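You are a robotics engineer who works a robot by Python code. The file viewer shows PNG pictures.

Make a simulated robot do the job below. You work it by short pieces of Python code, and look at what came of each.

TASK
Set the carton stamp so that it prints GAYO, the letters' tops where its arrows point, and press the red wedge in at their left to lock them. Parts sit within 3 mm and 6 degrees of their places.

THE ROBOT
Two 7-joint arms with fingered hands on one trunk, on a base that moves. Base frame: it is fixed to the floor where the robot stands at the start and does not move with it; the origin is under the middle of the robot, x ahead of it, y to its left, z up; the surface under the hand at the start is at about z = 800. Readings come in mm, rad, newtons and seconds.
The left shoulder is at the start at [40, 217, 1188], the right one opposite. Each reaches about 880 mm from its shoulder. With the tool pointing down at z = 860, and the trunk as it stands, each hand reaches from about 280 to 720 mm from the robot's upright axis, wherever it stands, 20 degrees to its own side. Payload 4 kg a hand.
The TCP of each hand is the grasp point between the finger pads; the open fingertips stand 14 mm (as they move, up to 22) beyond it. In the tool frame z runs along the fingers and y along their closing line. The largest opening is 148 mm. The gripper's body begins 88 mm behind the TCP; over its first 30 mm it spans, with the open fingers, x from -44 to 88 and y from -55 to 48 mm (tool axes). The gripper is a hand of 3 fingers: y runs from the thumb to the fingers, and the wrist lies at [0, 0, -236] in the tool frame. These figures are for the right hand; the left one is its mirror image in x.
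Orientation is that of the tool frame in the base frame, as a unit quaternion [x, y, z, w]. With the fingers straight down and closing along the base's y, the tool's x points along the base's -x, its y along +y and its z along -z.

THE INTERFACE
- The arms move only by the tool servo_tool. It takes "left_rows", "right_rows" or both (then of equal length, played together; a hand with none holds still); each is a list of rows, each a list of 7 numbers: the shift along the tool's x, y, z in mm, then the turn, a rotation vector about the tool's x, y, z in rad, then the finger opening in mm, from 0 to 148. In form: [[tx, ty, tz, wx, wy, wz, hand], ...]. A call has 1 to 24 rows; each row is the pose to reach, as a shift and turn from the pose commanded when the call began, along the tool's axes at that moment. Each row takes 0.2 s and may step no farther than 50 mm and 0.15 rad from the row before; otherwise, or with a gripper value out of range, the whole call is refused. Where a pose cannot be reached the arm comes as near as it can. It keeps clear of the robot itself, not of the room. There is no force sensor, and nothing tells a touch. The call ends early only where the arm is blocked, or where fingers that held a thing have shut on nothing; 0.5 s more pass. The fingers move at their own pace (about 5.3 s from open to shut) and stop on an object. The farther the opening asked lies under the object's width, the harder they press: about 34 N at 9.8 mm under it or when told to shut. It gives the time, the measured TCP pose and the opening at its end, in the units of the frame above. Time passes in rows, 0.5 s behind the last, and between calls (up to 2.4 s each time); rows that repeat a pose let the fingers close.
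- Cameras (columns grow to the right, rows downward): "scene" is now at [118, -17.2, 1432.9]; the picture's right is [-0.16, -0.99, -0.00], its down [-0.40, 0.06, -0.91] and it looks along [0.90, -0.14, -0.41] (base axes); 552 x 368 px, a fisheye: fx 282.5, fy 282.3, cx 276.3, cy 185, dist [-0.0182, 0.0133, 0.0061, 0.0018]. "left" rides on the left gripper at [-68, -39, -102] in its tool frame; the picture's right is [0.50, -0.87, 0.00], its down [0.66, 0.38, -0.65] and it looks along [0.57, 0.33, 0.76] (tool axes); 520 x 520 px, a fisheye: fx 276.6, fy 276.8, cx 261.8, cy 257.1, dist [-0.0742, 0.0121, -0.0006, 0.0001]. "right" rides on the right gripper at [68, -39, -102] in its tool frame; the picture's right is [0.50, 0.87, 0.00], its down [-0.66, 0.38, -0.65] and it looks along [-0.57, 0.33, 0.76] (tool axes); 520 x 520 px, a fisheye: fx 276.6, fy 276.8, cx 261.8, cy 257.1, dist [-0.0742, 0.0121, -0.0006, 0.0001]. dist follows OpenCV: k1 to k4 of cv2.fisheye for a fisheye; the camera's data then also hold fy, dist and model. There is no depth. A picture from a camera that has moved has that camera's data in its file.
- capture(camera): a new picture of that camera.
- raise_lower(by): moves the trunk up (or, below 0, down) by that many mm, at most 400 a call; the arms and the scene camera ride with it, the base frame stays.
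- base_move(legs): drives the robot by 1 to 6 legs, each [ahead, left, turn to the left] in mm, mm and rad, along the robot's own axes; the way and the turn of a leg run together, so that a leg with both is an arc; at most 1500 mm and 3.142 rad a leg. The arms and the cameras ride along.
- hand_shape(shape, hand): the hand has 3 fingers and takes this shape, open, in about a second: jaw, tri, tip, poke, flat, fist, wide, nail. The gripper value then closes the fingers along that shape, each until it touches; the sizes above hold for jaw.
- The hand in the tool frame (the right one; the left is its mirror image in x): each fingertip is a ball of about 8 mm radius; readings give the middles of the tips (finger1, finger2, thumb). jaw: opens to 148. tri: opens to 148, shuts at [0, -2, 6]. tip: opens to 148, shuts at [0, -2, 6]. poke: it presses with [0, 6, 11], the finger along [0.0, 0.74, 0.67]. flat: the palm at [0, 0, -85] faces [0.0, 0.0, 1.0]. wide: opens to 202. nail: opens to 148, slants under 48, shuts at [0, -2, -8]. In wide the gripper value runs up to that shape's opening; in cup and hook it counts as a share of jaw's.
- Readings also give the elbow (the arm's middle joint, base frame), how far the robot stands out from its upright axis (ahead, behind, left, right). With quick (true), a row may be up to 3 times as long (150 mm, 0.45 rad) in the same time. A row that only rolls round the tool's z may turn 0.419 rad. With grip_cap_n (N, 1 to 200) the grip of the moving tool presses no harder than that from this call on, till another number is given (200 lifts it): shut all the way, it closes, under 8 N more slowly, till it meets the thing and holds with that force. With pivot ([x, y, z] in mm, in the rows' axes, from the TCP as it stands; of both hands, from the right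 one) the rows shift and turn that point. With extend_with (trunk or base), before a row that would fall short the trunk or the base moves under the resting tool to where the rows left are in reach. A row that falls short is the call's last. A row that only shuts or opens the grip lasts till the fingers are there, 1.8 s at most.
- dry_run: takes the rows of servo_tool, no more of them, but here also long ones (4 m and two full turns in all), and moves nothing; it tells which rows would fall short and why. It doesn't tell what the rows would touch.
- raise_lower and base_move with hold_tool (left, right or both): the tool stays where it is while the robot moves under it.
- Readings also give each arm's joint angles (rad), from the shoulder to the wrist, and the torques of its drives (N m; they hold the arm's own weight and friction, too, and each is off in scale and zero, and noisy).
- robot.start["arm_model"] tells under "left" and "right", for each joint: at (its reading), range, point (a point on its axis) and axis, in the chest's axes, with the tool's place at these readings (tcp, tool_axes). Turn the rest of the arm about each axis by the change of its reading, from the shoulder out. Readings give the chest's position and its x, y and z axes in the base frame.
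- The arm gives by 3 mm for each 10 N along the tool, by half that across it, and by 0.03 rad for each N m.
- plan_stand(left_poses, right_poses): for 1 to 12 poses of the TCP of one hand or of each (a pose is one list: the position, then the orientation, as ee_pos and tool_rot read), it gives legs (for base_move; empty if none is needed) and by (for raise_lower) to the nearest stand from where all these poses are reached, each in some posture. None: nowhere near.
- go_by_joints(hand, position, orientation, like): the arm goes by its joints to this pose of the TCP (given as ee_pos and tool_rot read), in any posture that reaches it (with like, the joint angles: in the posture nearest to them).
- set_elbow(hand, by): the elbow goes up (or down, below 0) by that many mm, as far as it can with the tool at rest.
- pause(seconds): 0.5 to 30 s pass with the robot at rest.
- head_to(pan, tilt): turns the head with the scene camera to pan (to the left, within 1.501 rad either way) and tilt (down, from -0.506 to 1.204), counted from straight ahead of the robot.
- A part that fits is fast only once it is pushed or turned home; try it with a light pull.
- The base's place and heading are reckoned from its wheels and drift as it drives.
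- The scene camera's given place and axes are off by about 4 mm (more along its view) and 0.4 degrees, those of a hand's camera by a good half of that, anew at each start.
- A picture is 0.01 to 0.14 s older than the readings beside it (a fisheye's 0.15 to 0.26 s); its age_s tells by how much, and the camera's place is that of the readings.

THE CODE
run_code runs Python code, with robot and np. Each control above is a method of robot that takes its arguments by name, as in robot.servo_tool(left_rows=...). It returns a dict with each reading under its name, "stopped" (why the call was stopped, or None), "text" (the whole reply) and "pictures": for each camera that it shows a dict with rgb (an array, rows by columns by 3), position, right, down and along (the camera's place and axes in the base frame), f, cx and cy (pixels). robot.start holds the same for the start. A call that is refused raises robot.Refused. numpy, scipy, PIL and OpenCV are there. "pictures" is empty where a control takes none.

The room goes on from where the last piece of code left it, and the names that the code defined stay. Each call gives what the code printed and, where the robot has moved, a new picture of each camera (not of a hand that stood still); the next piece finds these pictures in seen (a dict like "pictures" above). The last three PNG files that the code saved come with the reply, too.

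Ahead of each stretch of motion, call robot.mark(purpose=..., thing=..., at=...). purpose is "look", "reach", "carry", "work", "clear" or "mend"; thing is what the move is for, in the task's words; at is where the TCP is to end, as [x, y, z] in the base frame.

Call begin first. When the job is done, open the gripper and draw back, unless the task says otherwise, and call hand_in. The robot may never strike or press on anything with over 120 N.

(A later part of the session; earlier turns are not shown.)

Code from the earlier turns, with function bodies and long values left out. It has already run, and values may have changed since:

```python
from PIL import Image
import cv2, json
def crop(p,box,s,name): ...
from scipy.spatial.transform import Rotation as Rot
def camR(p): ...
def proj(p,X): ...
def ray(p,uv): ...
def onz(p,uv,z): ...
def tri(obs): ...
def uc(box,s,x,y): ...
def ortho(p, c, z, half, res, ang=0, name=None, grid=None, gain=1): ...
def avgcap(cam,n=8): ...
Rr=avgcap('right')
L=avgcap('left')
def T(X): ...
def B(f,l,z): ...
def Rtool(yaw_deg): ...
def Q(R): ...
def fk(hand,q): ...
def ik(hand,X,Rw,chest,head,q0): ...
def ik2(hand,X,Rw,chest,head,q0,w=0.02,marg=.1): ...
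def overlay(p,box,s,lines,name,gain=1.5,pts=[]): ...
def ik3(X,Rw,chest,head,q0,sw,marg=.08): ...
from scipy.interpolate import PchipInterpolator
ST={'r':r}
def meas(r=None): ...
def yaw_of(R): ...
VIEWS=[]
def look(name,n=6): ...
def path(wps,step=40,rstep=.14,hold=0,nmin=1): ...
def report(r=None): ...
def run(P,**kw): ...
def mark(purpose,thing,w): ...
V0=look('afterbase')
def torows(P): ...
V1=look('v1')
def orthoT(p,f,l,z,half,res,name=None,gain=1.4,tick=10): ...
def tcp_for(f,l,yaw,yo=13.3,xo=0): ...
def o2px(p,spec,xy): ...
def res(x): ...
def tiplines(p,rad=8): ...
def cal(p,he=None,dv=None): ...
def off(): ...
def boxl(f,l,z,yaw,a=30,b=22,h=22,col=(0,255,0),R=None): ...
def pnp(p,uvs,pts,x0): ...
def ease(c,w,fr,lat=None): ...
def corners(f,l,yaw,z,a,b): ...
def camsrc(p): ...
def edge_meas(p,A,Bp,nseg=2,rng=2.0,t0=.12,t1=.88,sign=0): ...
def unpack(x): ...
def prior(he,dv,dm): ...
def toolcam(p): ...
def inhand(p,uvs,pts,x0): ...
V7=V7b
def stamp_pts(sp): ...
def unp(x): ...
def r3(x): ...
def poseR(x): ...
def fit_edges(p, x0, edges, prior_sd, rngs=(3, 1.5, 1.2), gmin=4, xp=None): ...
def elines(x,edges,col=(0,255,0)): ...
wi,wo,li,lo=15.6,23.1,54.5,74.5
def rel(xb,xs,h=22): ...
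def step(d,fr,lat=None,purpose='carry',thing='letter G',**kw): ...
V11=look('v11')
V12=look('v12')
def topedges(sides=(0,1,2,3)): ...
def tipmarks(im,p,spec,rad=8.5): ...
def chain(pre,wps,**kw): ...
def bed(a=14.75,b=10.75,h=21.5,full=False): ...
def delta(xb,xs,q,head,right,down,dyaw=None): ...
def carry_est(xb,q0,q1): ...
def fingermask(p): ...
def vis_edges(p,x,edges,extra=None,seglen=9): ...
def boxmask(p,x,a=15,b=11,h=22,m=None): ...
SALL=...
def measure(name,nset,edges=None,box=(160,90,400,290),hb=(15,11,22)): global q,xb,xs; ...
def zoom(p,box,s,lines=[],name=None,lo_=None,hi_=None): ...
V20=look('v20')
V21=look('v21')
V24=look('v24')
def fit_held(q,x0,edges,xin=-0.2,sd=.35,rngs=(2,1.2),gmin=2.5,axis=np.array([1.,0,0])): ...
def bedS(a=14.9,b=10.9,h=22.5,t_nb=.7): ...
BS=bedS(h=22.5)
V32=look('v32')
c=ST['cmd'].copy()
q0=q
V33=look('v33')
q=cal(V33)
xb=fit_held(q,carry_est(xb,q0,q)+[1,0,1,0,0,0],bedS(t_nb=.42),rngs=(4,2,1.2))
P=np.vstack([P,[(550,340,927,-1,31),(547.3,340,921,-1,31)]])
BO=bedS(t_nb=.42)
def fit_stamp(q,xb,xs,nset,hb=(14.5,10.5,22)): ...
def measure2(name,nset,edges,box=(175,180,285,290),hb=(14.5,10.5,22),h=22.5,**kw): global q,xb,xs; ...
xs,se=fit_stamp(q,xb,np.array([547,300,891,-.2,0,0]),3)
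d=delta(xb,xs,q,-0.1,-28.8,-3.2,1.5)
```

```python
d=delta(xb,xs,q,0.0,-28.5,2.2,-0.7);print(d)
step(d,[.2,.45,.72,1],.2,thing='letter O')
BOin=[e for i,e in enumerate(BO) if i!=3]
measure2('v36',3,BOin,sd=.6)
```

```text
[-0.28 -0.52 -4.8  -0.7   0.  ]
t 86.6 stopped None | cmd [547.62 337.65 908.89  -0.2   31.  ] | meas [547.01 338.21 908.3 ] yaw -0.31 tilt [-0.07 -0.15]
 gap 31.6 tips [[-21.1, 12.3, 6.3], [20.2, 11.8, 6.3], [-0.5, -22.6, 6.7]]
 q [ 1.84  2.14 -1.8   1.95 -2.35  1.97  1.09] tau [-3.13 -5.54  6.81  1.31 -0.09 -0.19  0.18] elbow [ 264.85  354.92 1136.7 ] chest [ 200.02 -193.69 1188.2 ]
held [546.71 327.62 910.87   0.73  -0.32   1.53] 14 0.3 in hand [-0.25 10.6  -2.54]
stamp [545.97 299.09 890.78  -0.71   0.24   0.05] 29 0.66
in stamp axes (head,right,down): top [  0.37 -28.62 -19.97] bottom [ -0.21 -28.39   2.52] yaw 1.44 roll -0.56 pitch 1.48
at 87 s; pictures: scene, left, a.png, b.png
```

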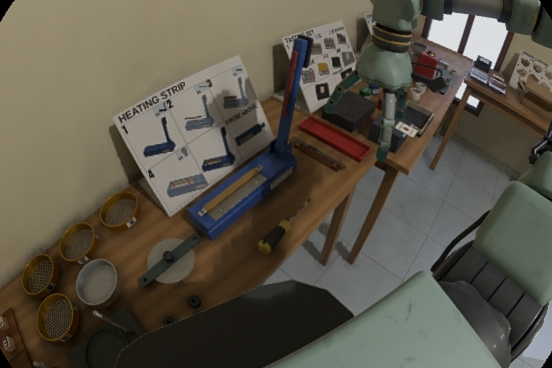

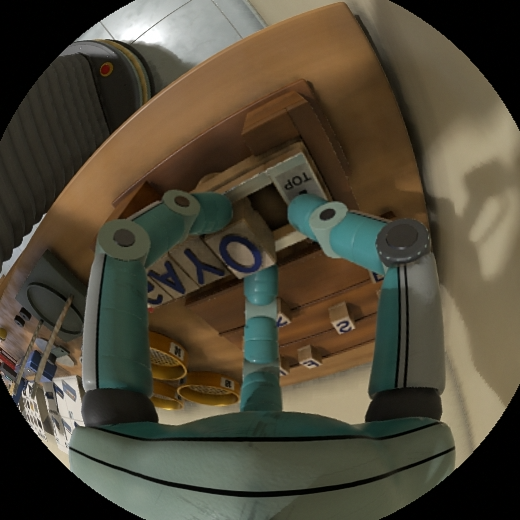

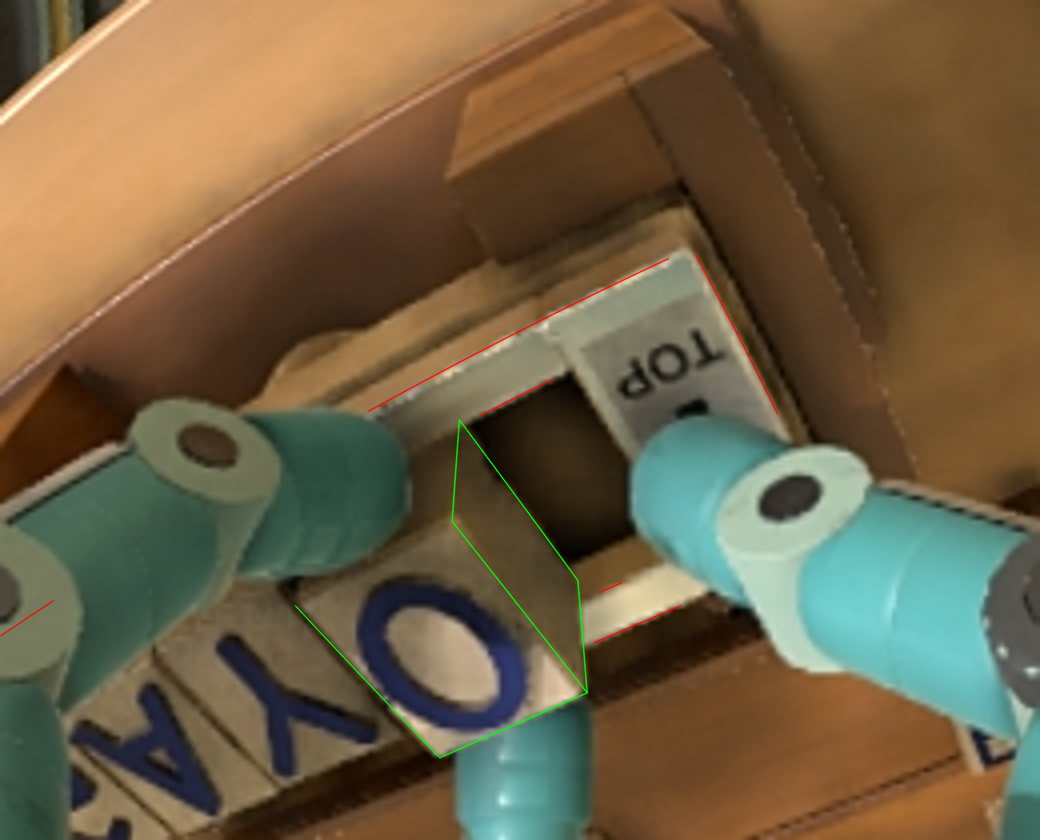

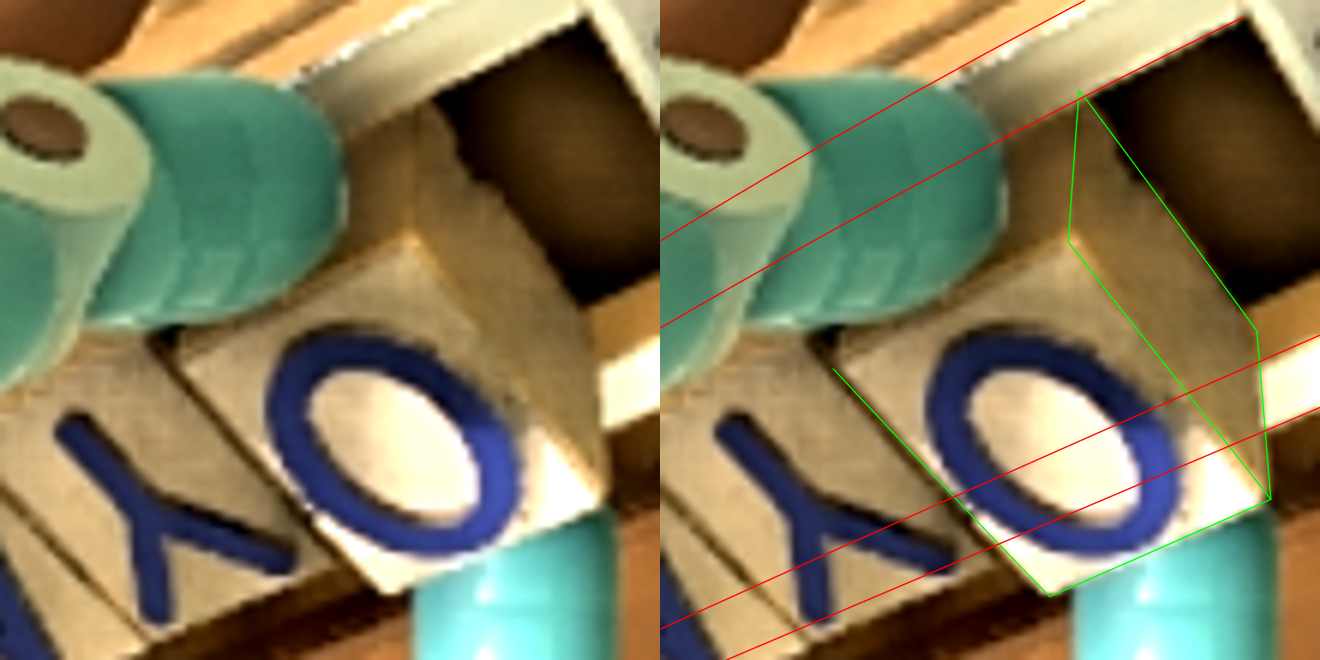

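```python
VN={v['name']:v for v in VIEWS}
ims=[]
for nme in ['v1','v7b','v11','v12','v13','v14']:
    p=cal(VN[nme]);im=orthoT(p,613,135,820,(32,32),7,gain=2.2);cv2.putText(im,nme+str(T(p['position']).round()),(60,440),0,.5,(255,255,255),1);ims.append(im)
Image.fromarray(np.vstack([np.hstack(ims[:3]),np.hstack(ims[3:])])).save('a.png')
ims=[]
for nme,p in [('L',L),('R',Rr),('v0',cal(V0)),('v21',cal(V21)),('v24',cal(V24)),('v20',cal(V20))]:
    im=orthoT(p,613,135,820,(32,32),7,gain=2);cv2.putText(im,nme+str(T(p['position']).round()),(60,440),0,.5,(255,255,255),1);ims.append(im)
Image.fromarray(np.vstack([np.hstack(ims[:3]),np.hstack(ims[3:])])).save('b.png')
```

```text
at 87 s; pictures: a.png, b.png
```

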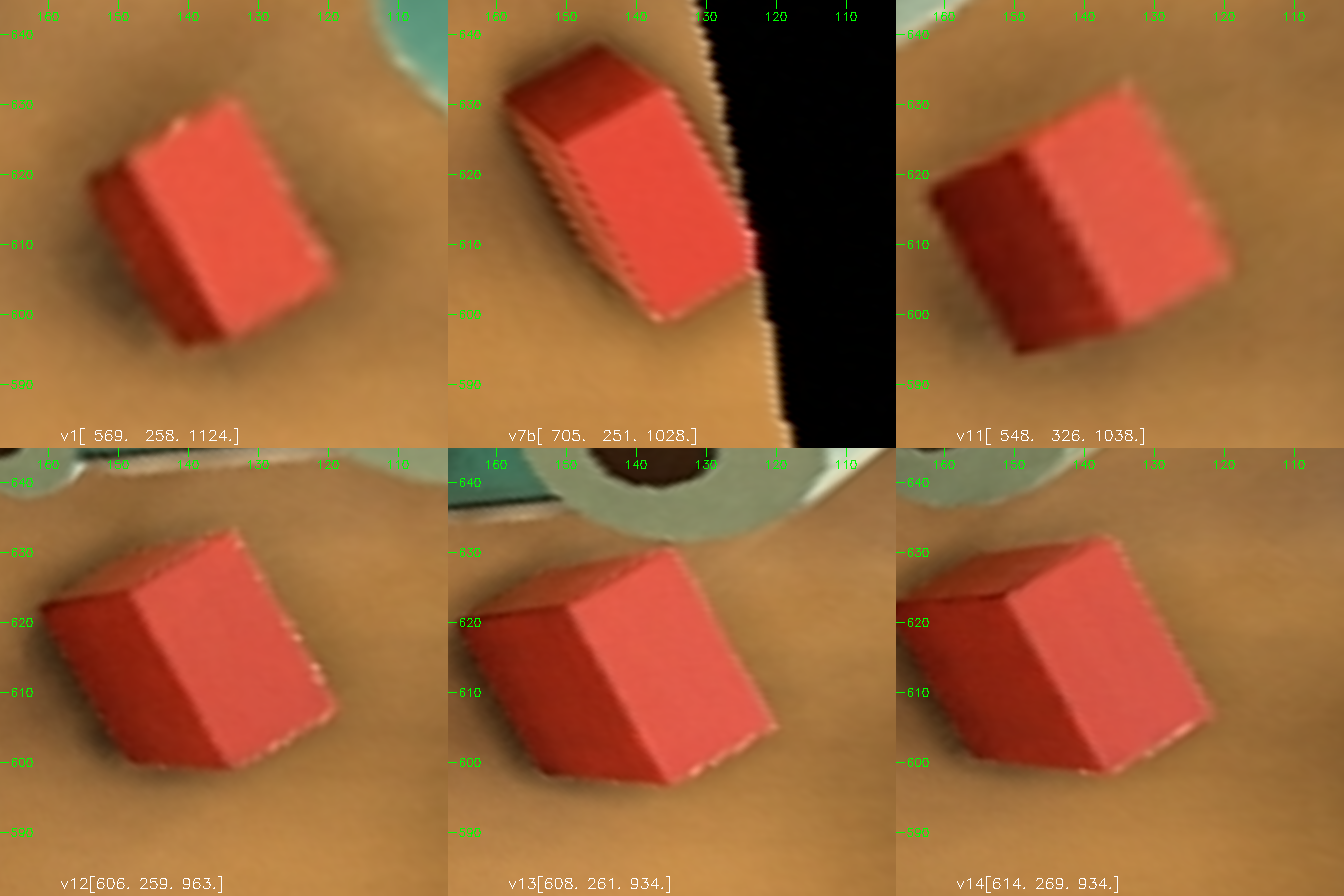

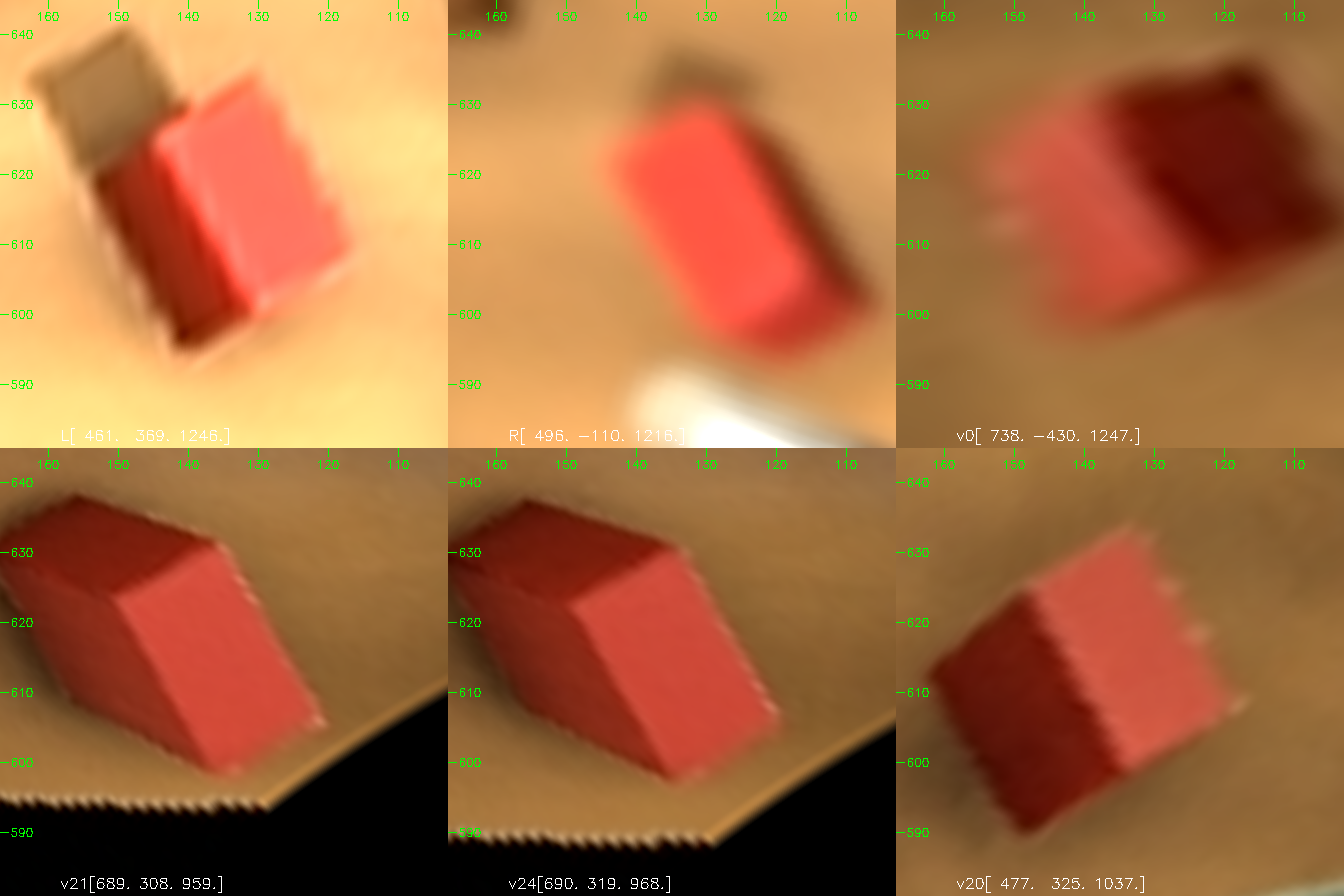

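```python
c=ST['cmd'].copy()
P=np.array([c+[0,-.5,-1.5,0,0],c+[0,-2,-2.3,0,0],c+[0,-3.6,-2.4,0,0],c+[0,-4.6,-2.4,0,0]])
mark('carry','letter O',P[-1]);run(P)
measure2('v37',3,BOin,sd=.6)
```

```text
t 87.8 stopped None | cmd [547.62 333.05 906.49  -0.2   31.  ] | meas [546.63 332.99 904.9 ] yaw -0.31 tilt [-0.11 -0.04]
 gap 29.9 tips [[-20.5, 12.2, 6.8], [20.2, 11.8, 6.3], [-0.5, -22.6, 6.7]]
 q [ 1.84  2.14 -1.82  1.96 -2.36  1.97  1.1 ] tau [-3.55 -4.65  6.95  1.27 -0.04 -0.06  0.15] elbow [ 267.91  358.39 1135.8 ] chest [ 200.08 -193.76 1188.2 ]
held [546.85 321.84 906.09   0.09   0.27   0.09] 14 0.24 in hand [ 0.28 11.15 -1.18]
stamp [545.05 297.93 890.82  -0.91   0.25   0.06] 29 0.43
in stamp axes (head,right,down): top [  1.4  -24.   -15.16] bottom [  1.39 -24.01   7.34] yaw 1.01 roll 0.02 pitch 0.03
at 88 s; pictures: scene, left, a.png, b.png
```

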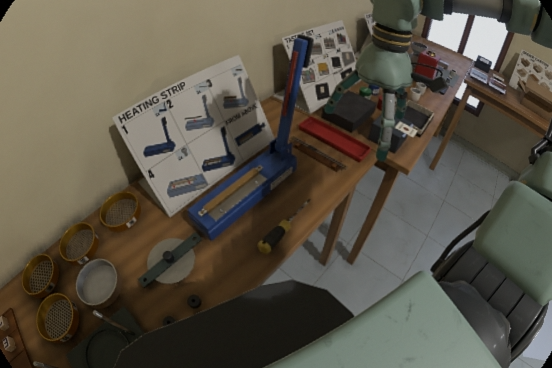

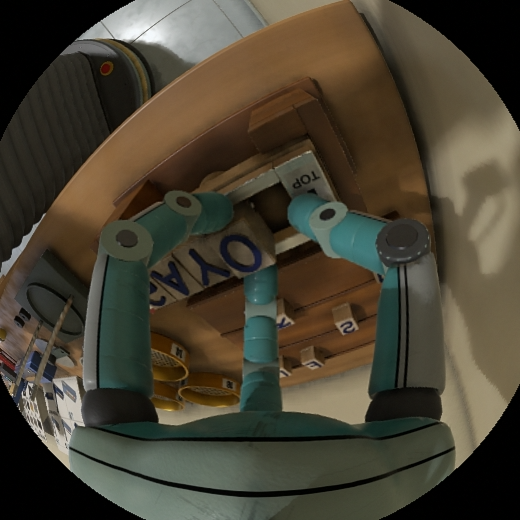

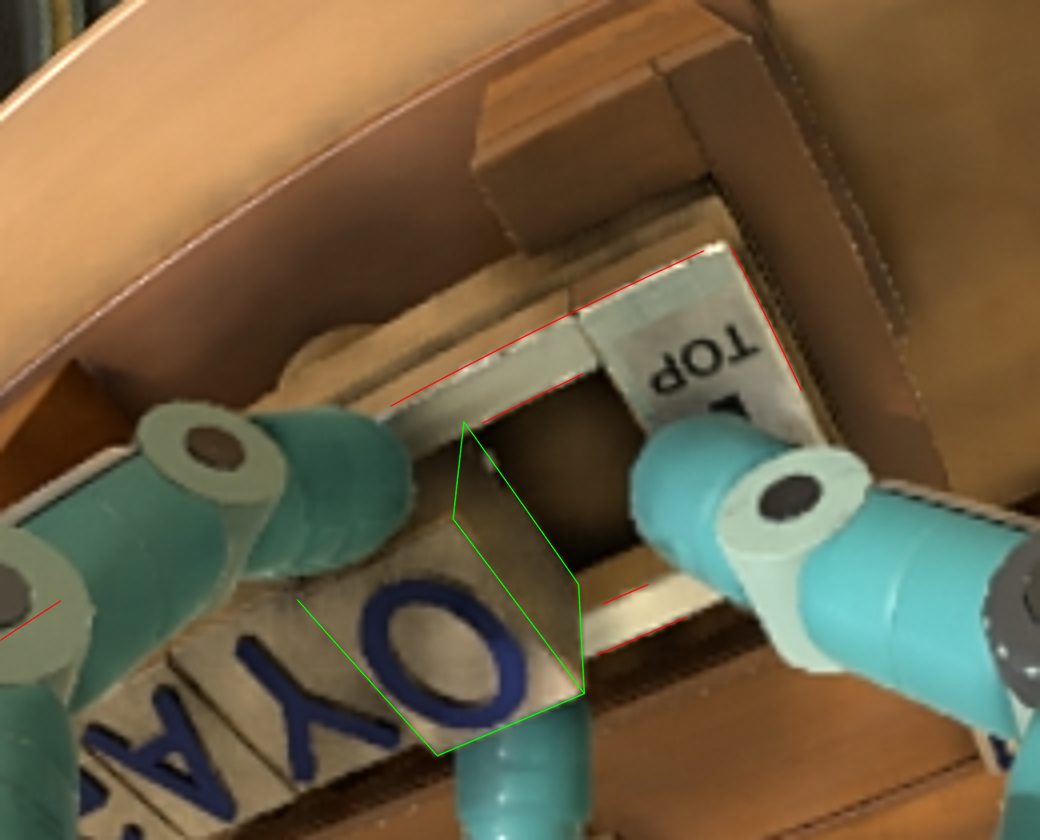

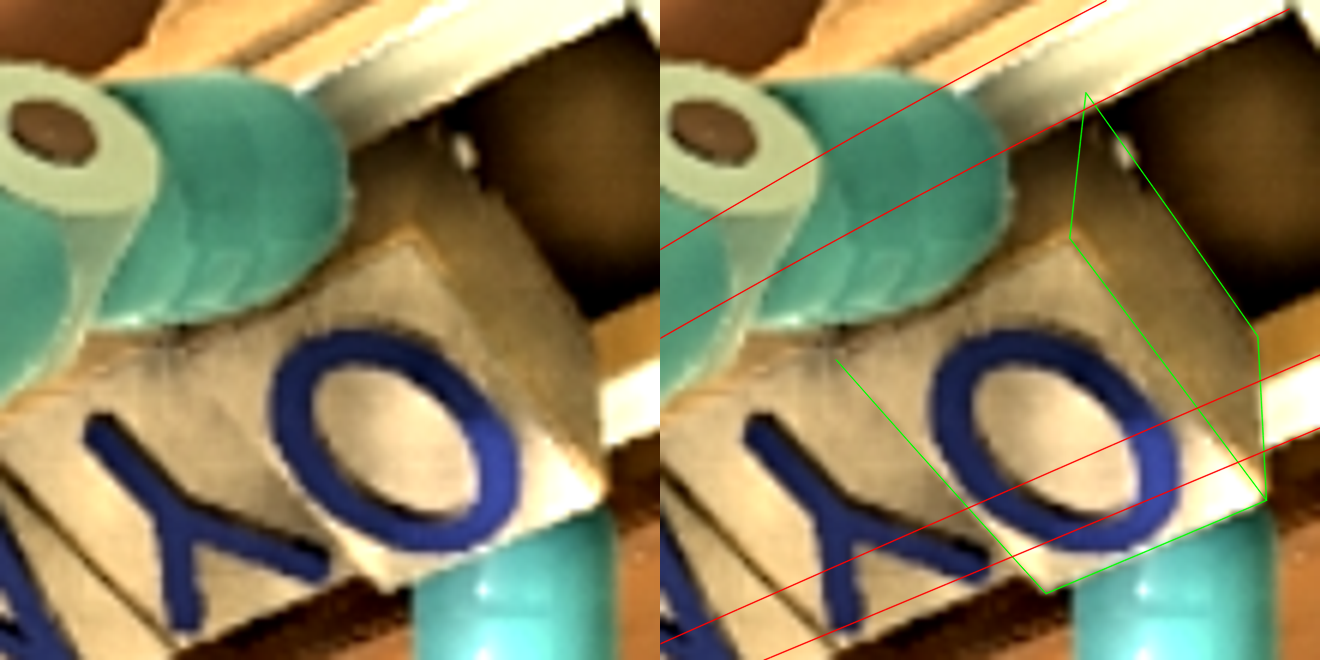

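```python
c=ST['cmd'].copy()
P=np.array([c+[0,0,z,0,23] for z in (0,4,10,18,28)])
mark('clear','letter O',P[-1]);run(P)
V38=look('v38');q=cal(V38)
orthoT(q,548,296,904,(100,45),6,'a.png');
tc=toolcam(V38)
for uv in [(421,238),(448,238),(350,205)]:
    d=ray(tc,uv);o=tc['position']
    print(uv,[(o+d*(xx-o[0])/d[0]).round(1) for xx in (-8,-11)])
a=orthoT(cal(V1),570,200,875,(70,70),4,gain=2);b=orthoT(cal(V12),570,200,875,(70,70),4,gain=2.5);c_=orthoT(cal(V7),570,200,875,(70,70),4,gain=2);d_=orthoT(cal(V11),570,200,875,(70,70),4,gain=2)
Image.fromarray(np.vstack([np.hstack([a,b]),np.hstack([c_,d_])])).save('b.png')
```

```text
t 89.9 stopped None | cmd [547.62 333.05 934.49  -0.2   54.  ] | meas [547.92 333.21 933.4 ] yaw -0.31 tilt [-0.17 -0.19]
 gap 54.8 tips [[-30.2, 16.5, 5.3], [30.0, 18.2, 6.2], [0.3, -34.9, 5.7]]
 q [ 1.78  2.13 -1.71  1.97 -2.33  2.03  1.08] tau [-4.03 -4.12  7.32  0.79 -0.04  0.01  0.1 ] elbow [ 268.49  358.78 1149.9 ] chest [ 200.08 -193.76 1188.2 ]
(421, 238) [array([ -8. , -59.6, -45.7]), array([-11. , -58.6, -48.6])]
(448, 238) [array([ -8. , -67.3, -50.4]), array([-11. , -65.9, -53. ])]
(350, 205) [array([ -8. , -43.7, -15.2]), array([-11. , -43.5, -19.6])]
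at 90 s; pictures: scene, left, a.png, b.png
```

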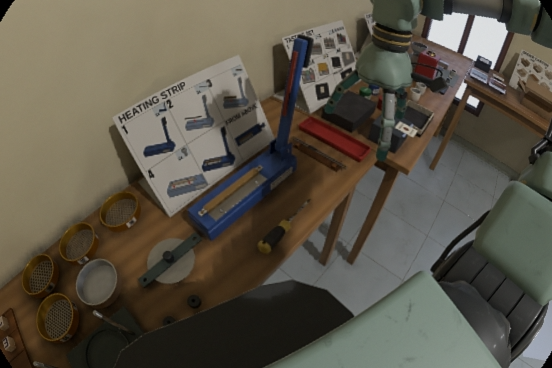

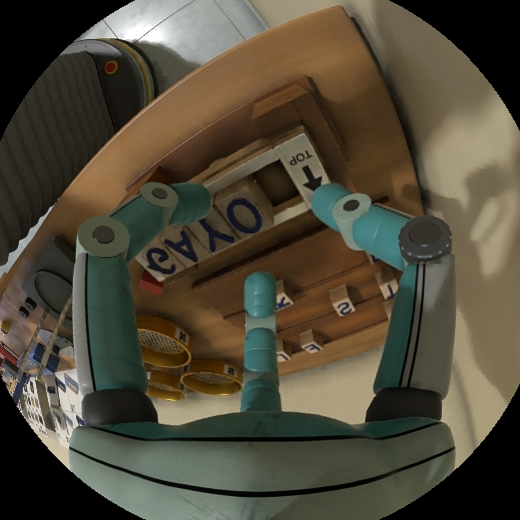

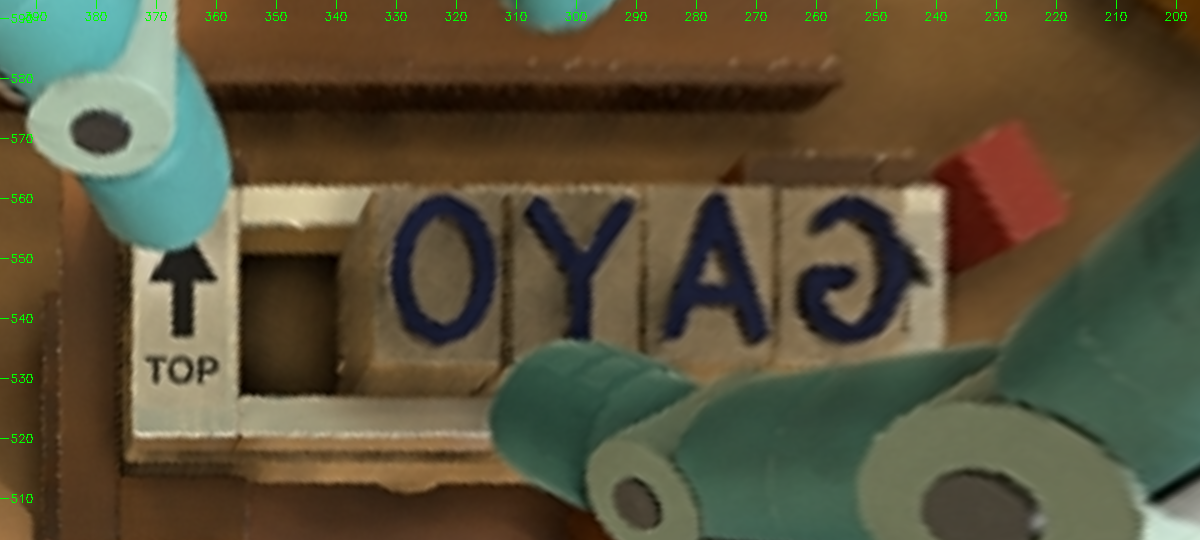

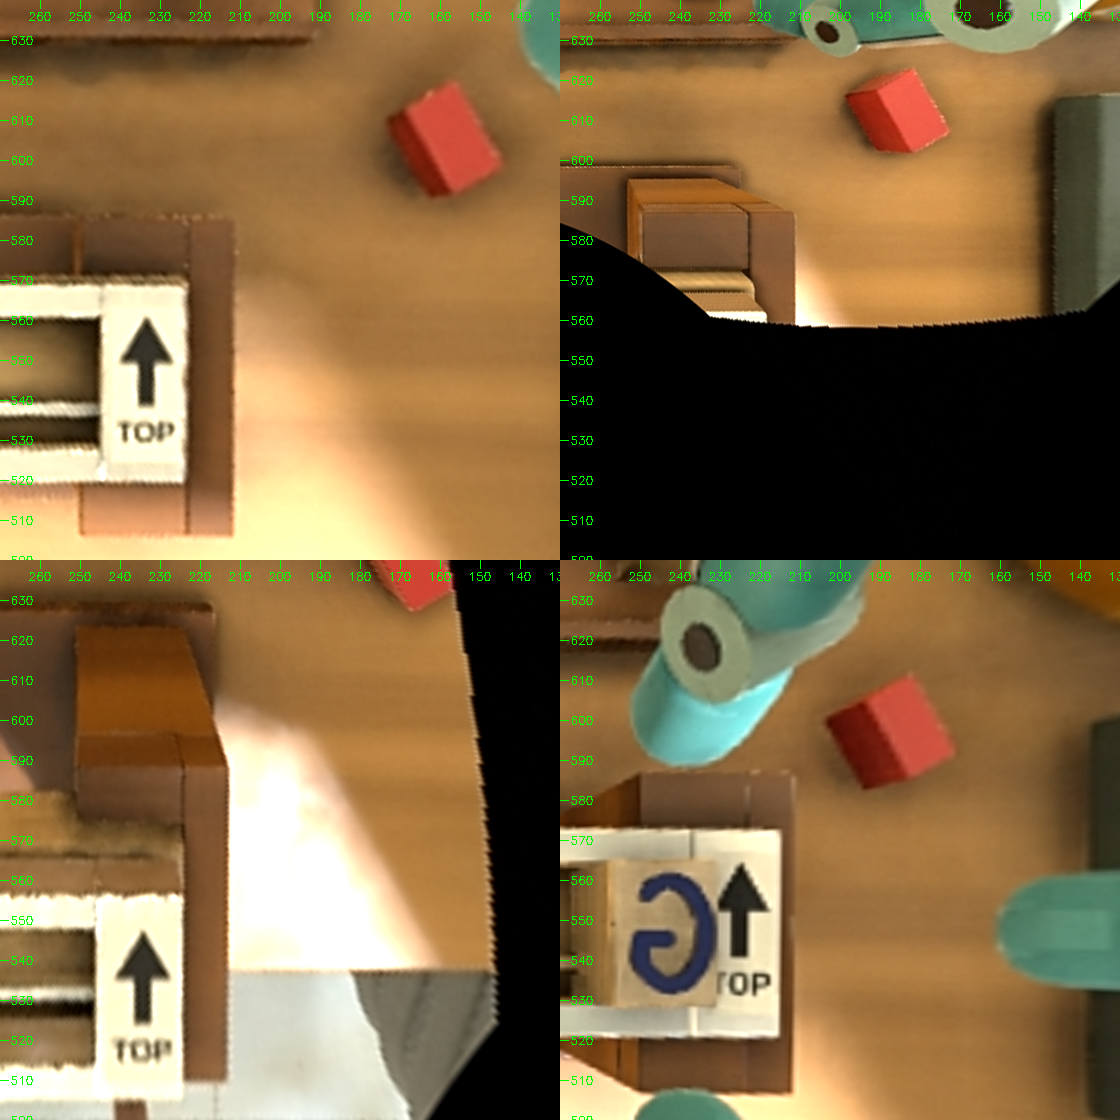

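```python
def Rt6(w): return Rtool(w[3])@Rot.from_euler('x',w[5],degrees=True).as_matrix()
ST['cmd']=np.r_[ST['cmd'][:5],0.]
def path(wps,step=40,rstep=.14):
    W=np.array([ST['cmd']]+[list(w) for w in wps],float)
    dist=lambda A:np.maximum(np.maximum(np.linalg.norm(np.diff(A[:,:3],axis=0),axis=1)/step,np.radians(np.hypot(np.diff(A[:,3]),np.diff(A[:,5])))/rstep),1e-6)
    s=np.r_[0,np.cumsum(dist(W))];D=PchipInterpolator(s,W)(np.linspace(0,s[-1],400));c=np.r_[0,np.cumsum(dist(D))];n=max(1,int(np.ceil(c[-1]-1e-6)))
    return np.array([[np.interp(t,c,D[:,k]) for k in range(6)] for t in np.linspace(0,c[-1],n+1)[1:]])
def torows(P): return [[float(v) for v in np.r_[ST['R'].T@(B(*w[:3])-ST['p']),Rot.from_matrix(ST['R'].T@Rt6(w)).as_rotvec(),np.clip(w[4],0,148)]] for w in P]
def run(P,**kw):
    r=robot.servo_tool(left_rows=torows(P),**kw);ST['r']=r
    if r['stopped']:
        p,R=meas(r);ST['p'],ST['R']=p,R;ST['cmd']=np.r_[T(p),yaw_of(R),P[-1][4],np.degrees(np.arcsin(-R[2,1]))]
    else:
        ST['cmd']=np.array(P[-1],float);ST['p']=B(*P[-1][:3]);ST['R']=Rt6(P[-1])
    report(r);return r
def ease(c,w,fr,lat=None):
    P=np.array([c+(w-c)*f for f in fr]);ix=[0,1,3,4,5]
    if lat is not None:
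        for i,f in enumerate(fr): P[i,ix]=(c+(w-c)*min(1,f/lat))[ix]
    return P
def wp(f,l,z,yaw,op,tilt,pt):
    w=np.array([0,0,0,yaw,op,tilt],float);w[:3]=T(B(f,l,z)-Rt6(w)@np.array(pt,float));return w
wg=wp(615.2,134.5,813.7,29.5,58,12,(0,12.5,6));print(wg)
w=wg+[0,0,26,0,0,0]
P=path([(556,305,946,3,55,1),(595,180,945,22,58,9),(607,147,900,29,58,12),w],step=28)
P=np.vstack([P[:-1],(P[-2]*.35+P[-1]*.65),P[-1]]);print(len(P),robot.dry_run(left_rows=torows(np.vstack([P,wg])))['text'])
```

```text
[609.79 144.06 822.17  29.5   58.    12.  ]
11 every row is in reach
left fingertips at the last pose, as now bent (base frame): [[515.0, -312.0, 812.0], [573.0, -327.0, 812.0], [556.0, -270.0, 823.0]]
at 90 s; pictures: scene
```

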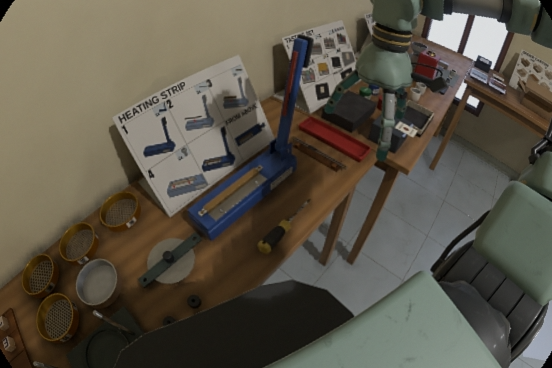

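```python
mark('reach','red wedge',P[-1]);run(P)
V39=look('v39');q=cal(V39)
sp_=(610,150,818.5,75,65,7);im=orthoT(q,610,150,818.5,(75,65),7,gain=1.5);Image.fromarray(tipmarks(im,q,sp_)).save('a.png')
```

```text
t 92.7 stopped None | cmd [609.79 144.06 848.17  29.5   58.    12.  ] | meas [608.11 143.61 848.  ] yaw 29.36 tilt [-5.93 10.34]
 gap 58.0 tips [[-31.9, 17.7, 6.2], [32.2, 18.3, 5.9], [0.4, -37.7, 6.1]]
 q [ 1.7   1.5  -2.12  2.2  -2.34  1.73  2.64] tau [ 5.02 -2.82  5.55  0.91  0.08 -0.03  0.2 ] elbow [ 484.8   319.73 1179.2 ] chest [ 202.49 -193.73 1187.5 ]
at 93 s; pictures: scene, left, a.png
```

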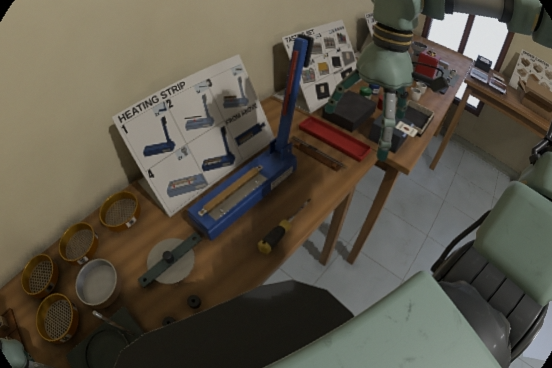

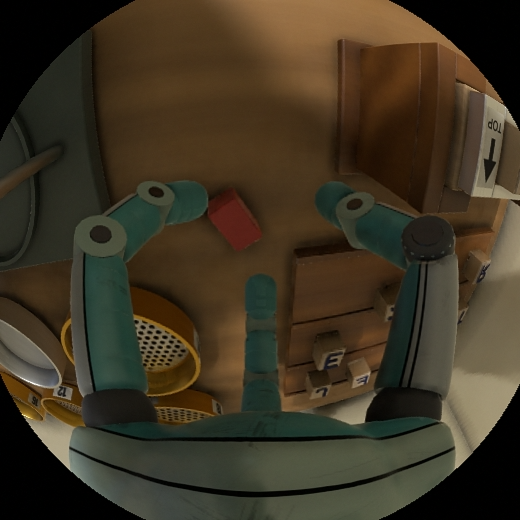

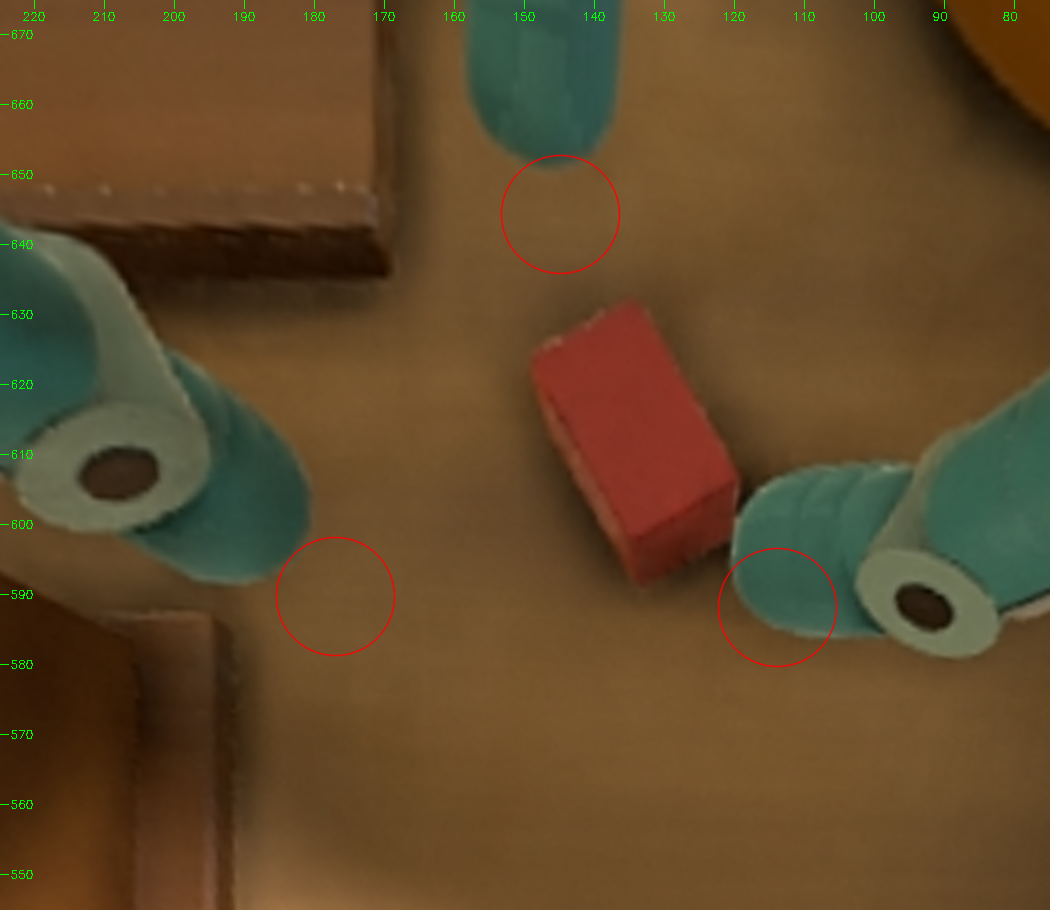

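```python
c=ST['cmd'].copy();w=c+[1.6,.2,-25.8,.15,0,0]
P=ease(c,w,[.17,.35,.5,.64,.77,.89,1],.35)
mark('reach','red wedge',P[-1]);run(P)
V40=look('v40');q=cal(V40)
im=orthoT(q,610,150,818.8,(75,65),7,gain=1.5);Image.fromarray(tipmarks(im,q,sp_)).save('a.png')
def wed(a=14.7,b=8.8,h=18.5,full=True):
    FL,FR,NR,NL=[np.array(v,float) for v in [(a,-b,0),(a,b,0),(-a,b,0),(-a,-b,0)]];D=np.array([0,0,h])
    return [(FL,FR,.08,.92,3),(FR,NR,.05,.85,4),(NR,NL,.15,.9,2),(NL,FL,.1,.9,3),(NL+D,NR+D,.08,.8 if full else .35,2),(NL+D,FL+D,.08,.92,3),(FL,FL+D,.1,.9,2)]
xb=fit_held(q,[615.6,134.2,818.8,29.6,0,0],wed(),sd=5,rngs=(4,2,1.2))
zoom(q,(170,165,300,300),6,elines(xb,wed())+tiplines(q),'b.png');
```

```text
t 94.5 stopped None | cmd [611.39 144.26 822.37  29.65  58.    12.  ] | meas [612.08 145.34 822.5 ] yaw 29.36 tilt [-6.   10.43]
 gap 58.0 tips [[-31.9, 17.7, 6.2], [32.2, 18.3, 5.9], [0.4, -37.7, 6.1]]
 q [ 1.62  1.47 -2.13  2.16 -2.34  1.62  2.7 ] tau [ 5.22 -1.72  5.45  1.19 -0.07 -0.03  0.19] elbow [ 496.87  311.11 1176.4 ] chest [ 202.49 -193.73 1187.5 ]
held [615.5  135.88 822.3   29.07   0.6    0.46] 19 0.3 in hand [-1.66  9.75 -1.89]
at 94 s; pictures: scene, left, a.png, b.png
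```

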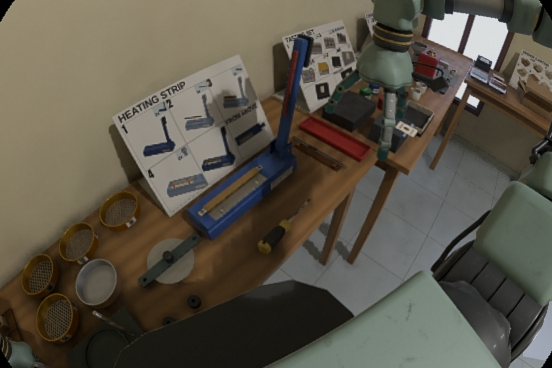

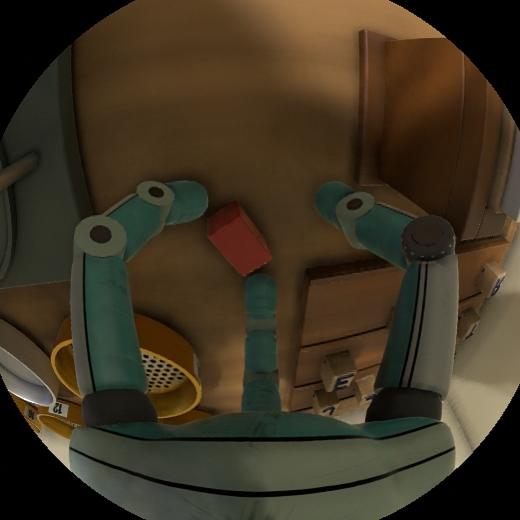

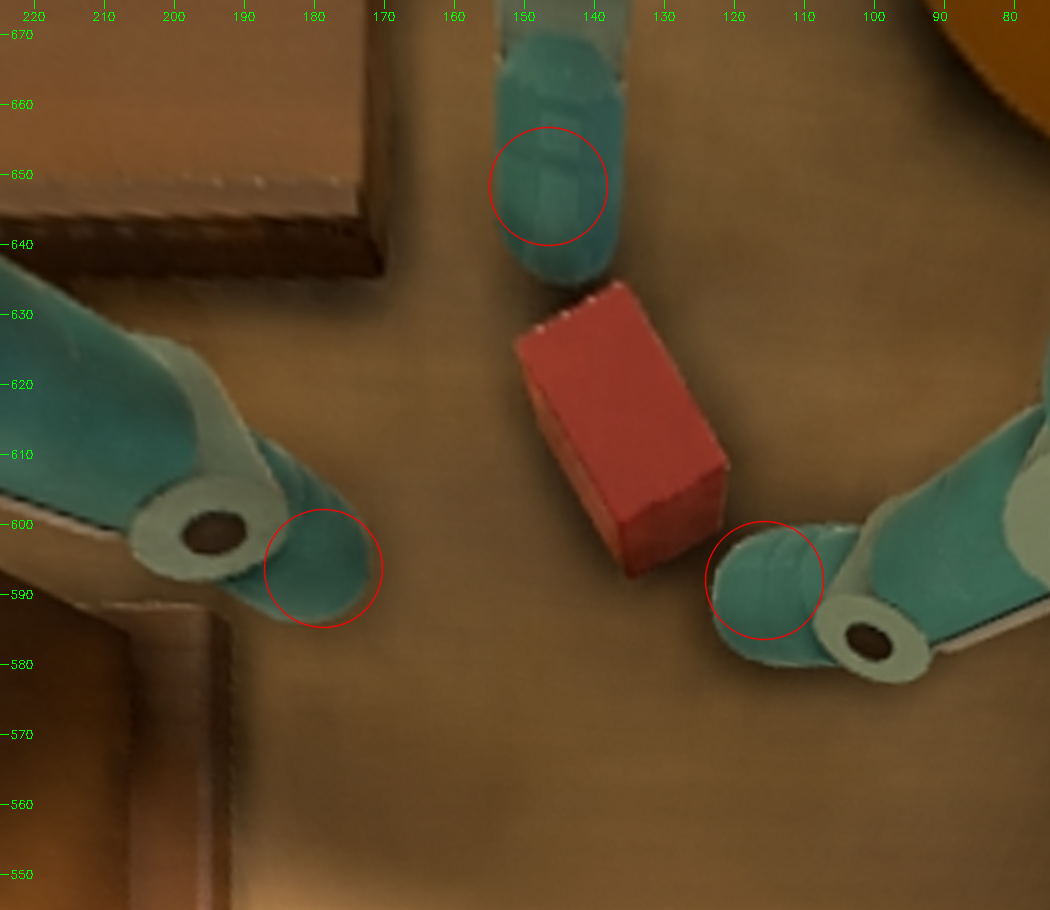

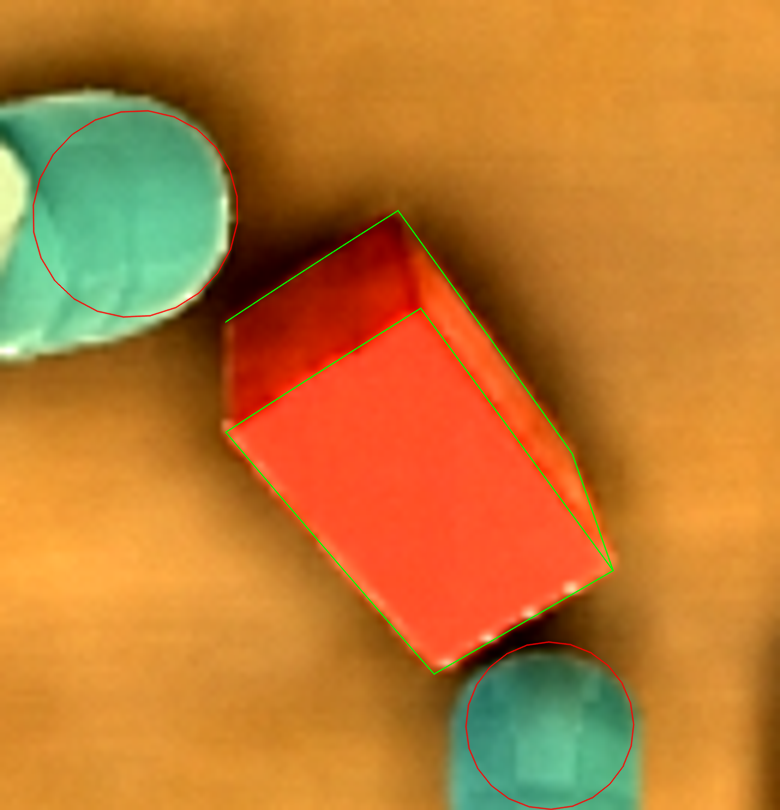

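```python
c=ST['cmd'].copy()
P=np.array([c+[-1.1,-.1,1.3,0,-5.5,0],c+[-1.1,-.1,1.3,0,-27.5,0]])
mark('reach','red wedge',P[-1]);run(P)
V41=look('v41');crop(V41,(150,150,380,330),4,'a.png')
c=ST['cmd'].copy();P=np.array([c+[0,0,z,0,0,0] for z in (2,6,12,21,33)])
mark('carry','red wedge',P[-1]);run(P)
q0=q;V42=look('v42');q=cal(V42);WE=wed(a=14.85,b=8.75,full=False);xb=fit_held(q,carry_est(xb,q0,q)+[1.2,.3,-2,0,0,0],WE,rngs=(4,2,1.2))
zoom(q,(150,150,380,330),4,elines(xb,WE),'b.png');
```

```text
t 96.5 stopped None | cmd [610.29 144.16 823.67  29.65  30.5   12.  ] | meas [610.01 143.45 823.1 ] yaw 29.36 tilt [-6.   10.43]
 gap 30.7 tips [[-22.4, 12.7, 6.9], [22.6, 10.9, 6.8], [-0.1, -25.7, 7.0]]
 q [ 1.62  1.47 -2.13  2.16 -2.34  1.62  2.7 ] tau [ 6.15 -1.17  5.69  1.83  0.02  0.05  0.09] elbow [ 495.29  315.22 1179.1 ] chest [ 202.42 -193.8  1187.5 ]
t 98.3 stopped None | cmd [610.29 144.16 856.67  29.65  30.5   12.  ] | meas [608.56 145.64 857.  ] yaw 29.36 tilt [-5.93 10.34]
 gap 29.1 tips [[-21.4, 11.4, 6.0], [21.6, 11.0, 5.5], [0.5, -22.6, 5.5]]
 q [ 1.69  1.51 -2.08  2.21 -2.35  1.77  2.62] tau [ 5.92 -1.81  6.01  1.57 -0.04  0.17  0.09] elbow [ 482.11  319.57 1179.2 ] chest [ 202.49 -193.73 1187.5 ]
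held [612.16 139.18 856.45  29.27  -6.82  -4.59] 17 0.41 in hand [-0.03  7.35 -1.  ]
at 98 s; pictures: scene, left, a.png, b.png
```

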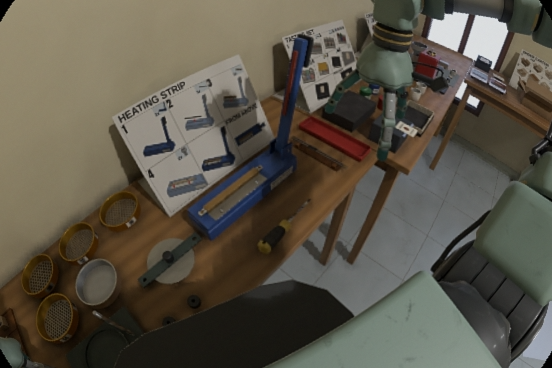

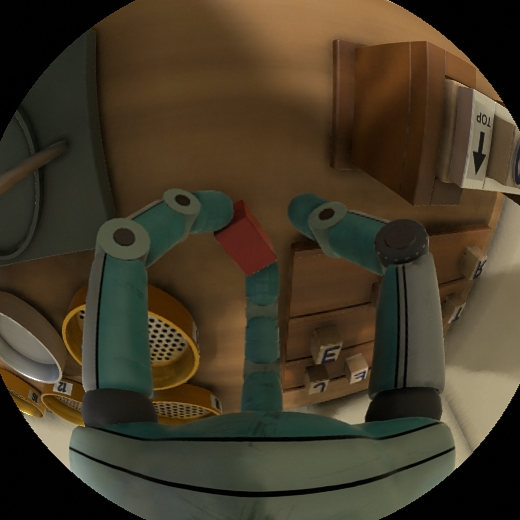

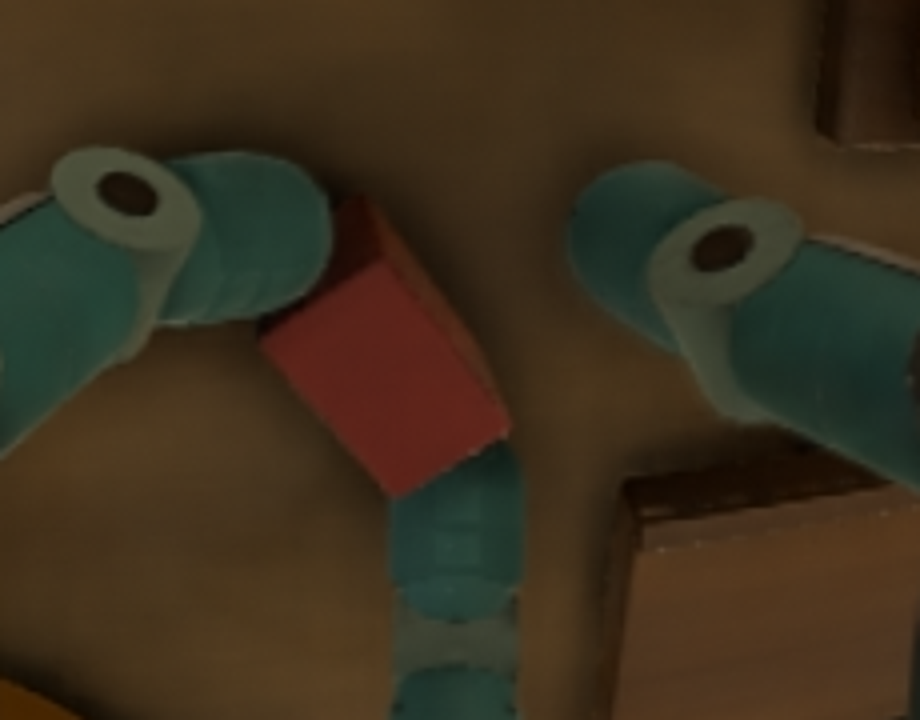

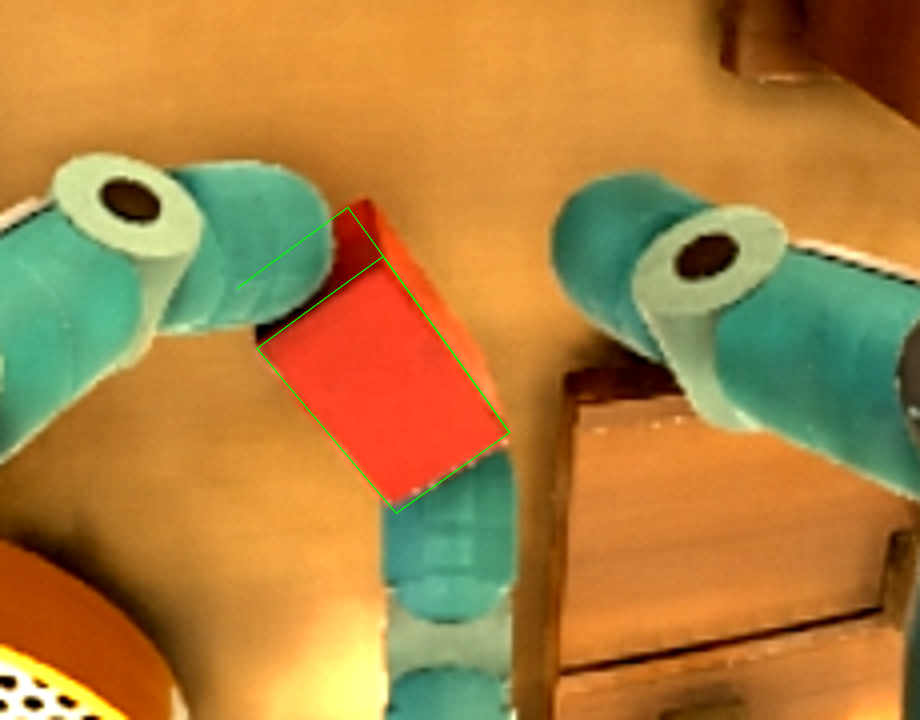

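```python
wa,wb,wh=14.85,8.75,18.5
PW=np.array([(wa,-wb,0),(wa,wb,0),(-wa,wb,0),(-wa,-wb,0),(-wa,-wb,wh),(wa,-wb,wh)])
uvs=[uc((150,150),4,*a) for a in [(510,440),(391,508),(258,346),(387,260),(370,196),(483,355)]]
xb,e=pnp(q,uvs,PW,[612,139,856,29,0,0]);print(xb,e)
xb=fit_held(q,xb,WE,rngs=(1.5,1.2));ih=q['Rt'].T@(B(*xb[:3])+poseR(xb)[:,2]*wh-q['ee']);dy=xb[3]-yaw_of(q['Rt']);print(ih,dy)
w=wp(547,299.3+45.2,891+20,-.3-dy,30.5,12,ih)-[0,1,-.5,0,0,0];print(w)
P=path([(606,147,905,28,30.5,12),(594,180,946,22,30.5,12),(553,325,947,2,30.5,12)],step=26)
P=np.vstack([P,w+[2,-13,11,.5,0,0],w+[0,-3,6,0,0,0],w]);print(len(P),robot.dry_run(left_rows=torows(P))['text'][:60])
mark('carry','red wedge',P[-1]);run(P)
q0=q;V43=look('v43');q=cal(V43);xb=fit_held(q,carry_est(xb,q0,q),WE,rngs=(2,1.2))
overlay(q,(130,110,390,330),4,elines(xb,WE)+elines(np.array([547,299.5,891,-.2,0,0]),SALL,(255,0,0)),'a.png');
```

```text
[611.71 139.13 857.44  28.63   0.42   1.82] 0.8263898046184863
held [611.49 139.09 857.91  29.13   0.38   1.27] 18 0.21 in hand [-0.66  6.8  -2.37]
[-0.93 10.35 15.78] -0.22641521915941354
[547.93 350.34 929.09  -0.07  30.5   12.  ]
13 every row is in reach
left fingertips at the last pose, as n
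t 101.4 stopped None | cmd [547.93 350.34 929.09  -0.07  30.5   12.  ] | meas [547.04 351.23 927.4 ] yaw -0.04 tilt [-0.09 11.59]
 gap 29.7 tips [[-20.9, 11.7, 6.1], [20.3, 11.9, 6.7], [0.5, -22.6, 5.5]]
 q [ 1.7   2.11 -1.72  2.07 -2.5   2.    1.22] tau [-2.77 -3.24  6.52  0.39 -0.32 -0.24  0.18] elbow [ 276.08  360.7  1160.9 ] chest [ 200.15 -193.83 1186.9 ]
held [545.68 343.63 929.28  -0.72   1.23   1.7 ] 18 0.32 in hand [-1.35  7.07 -3.38]
at 101 s; pictures: scene, left, a.png
```

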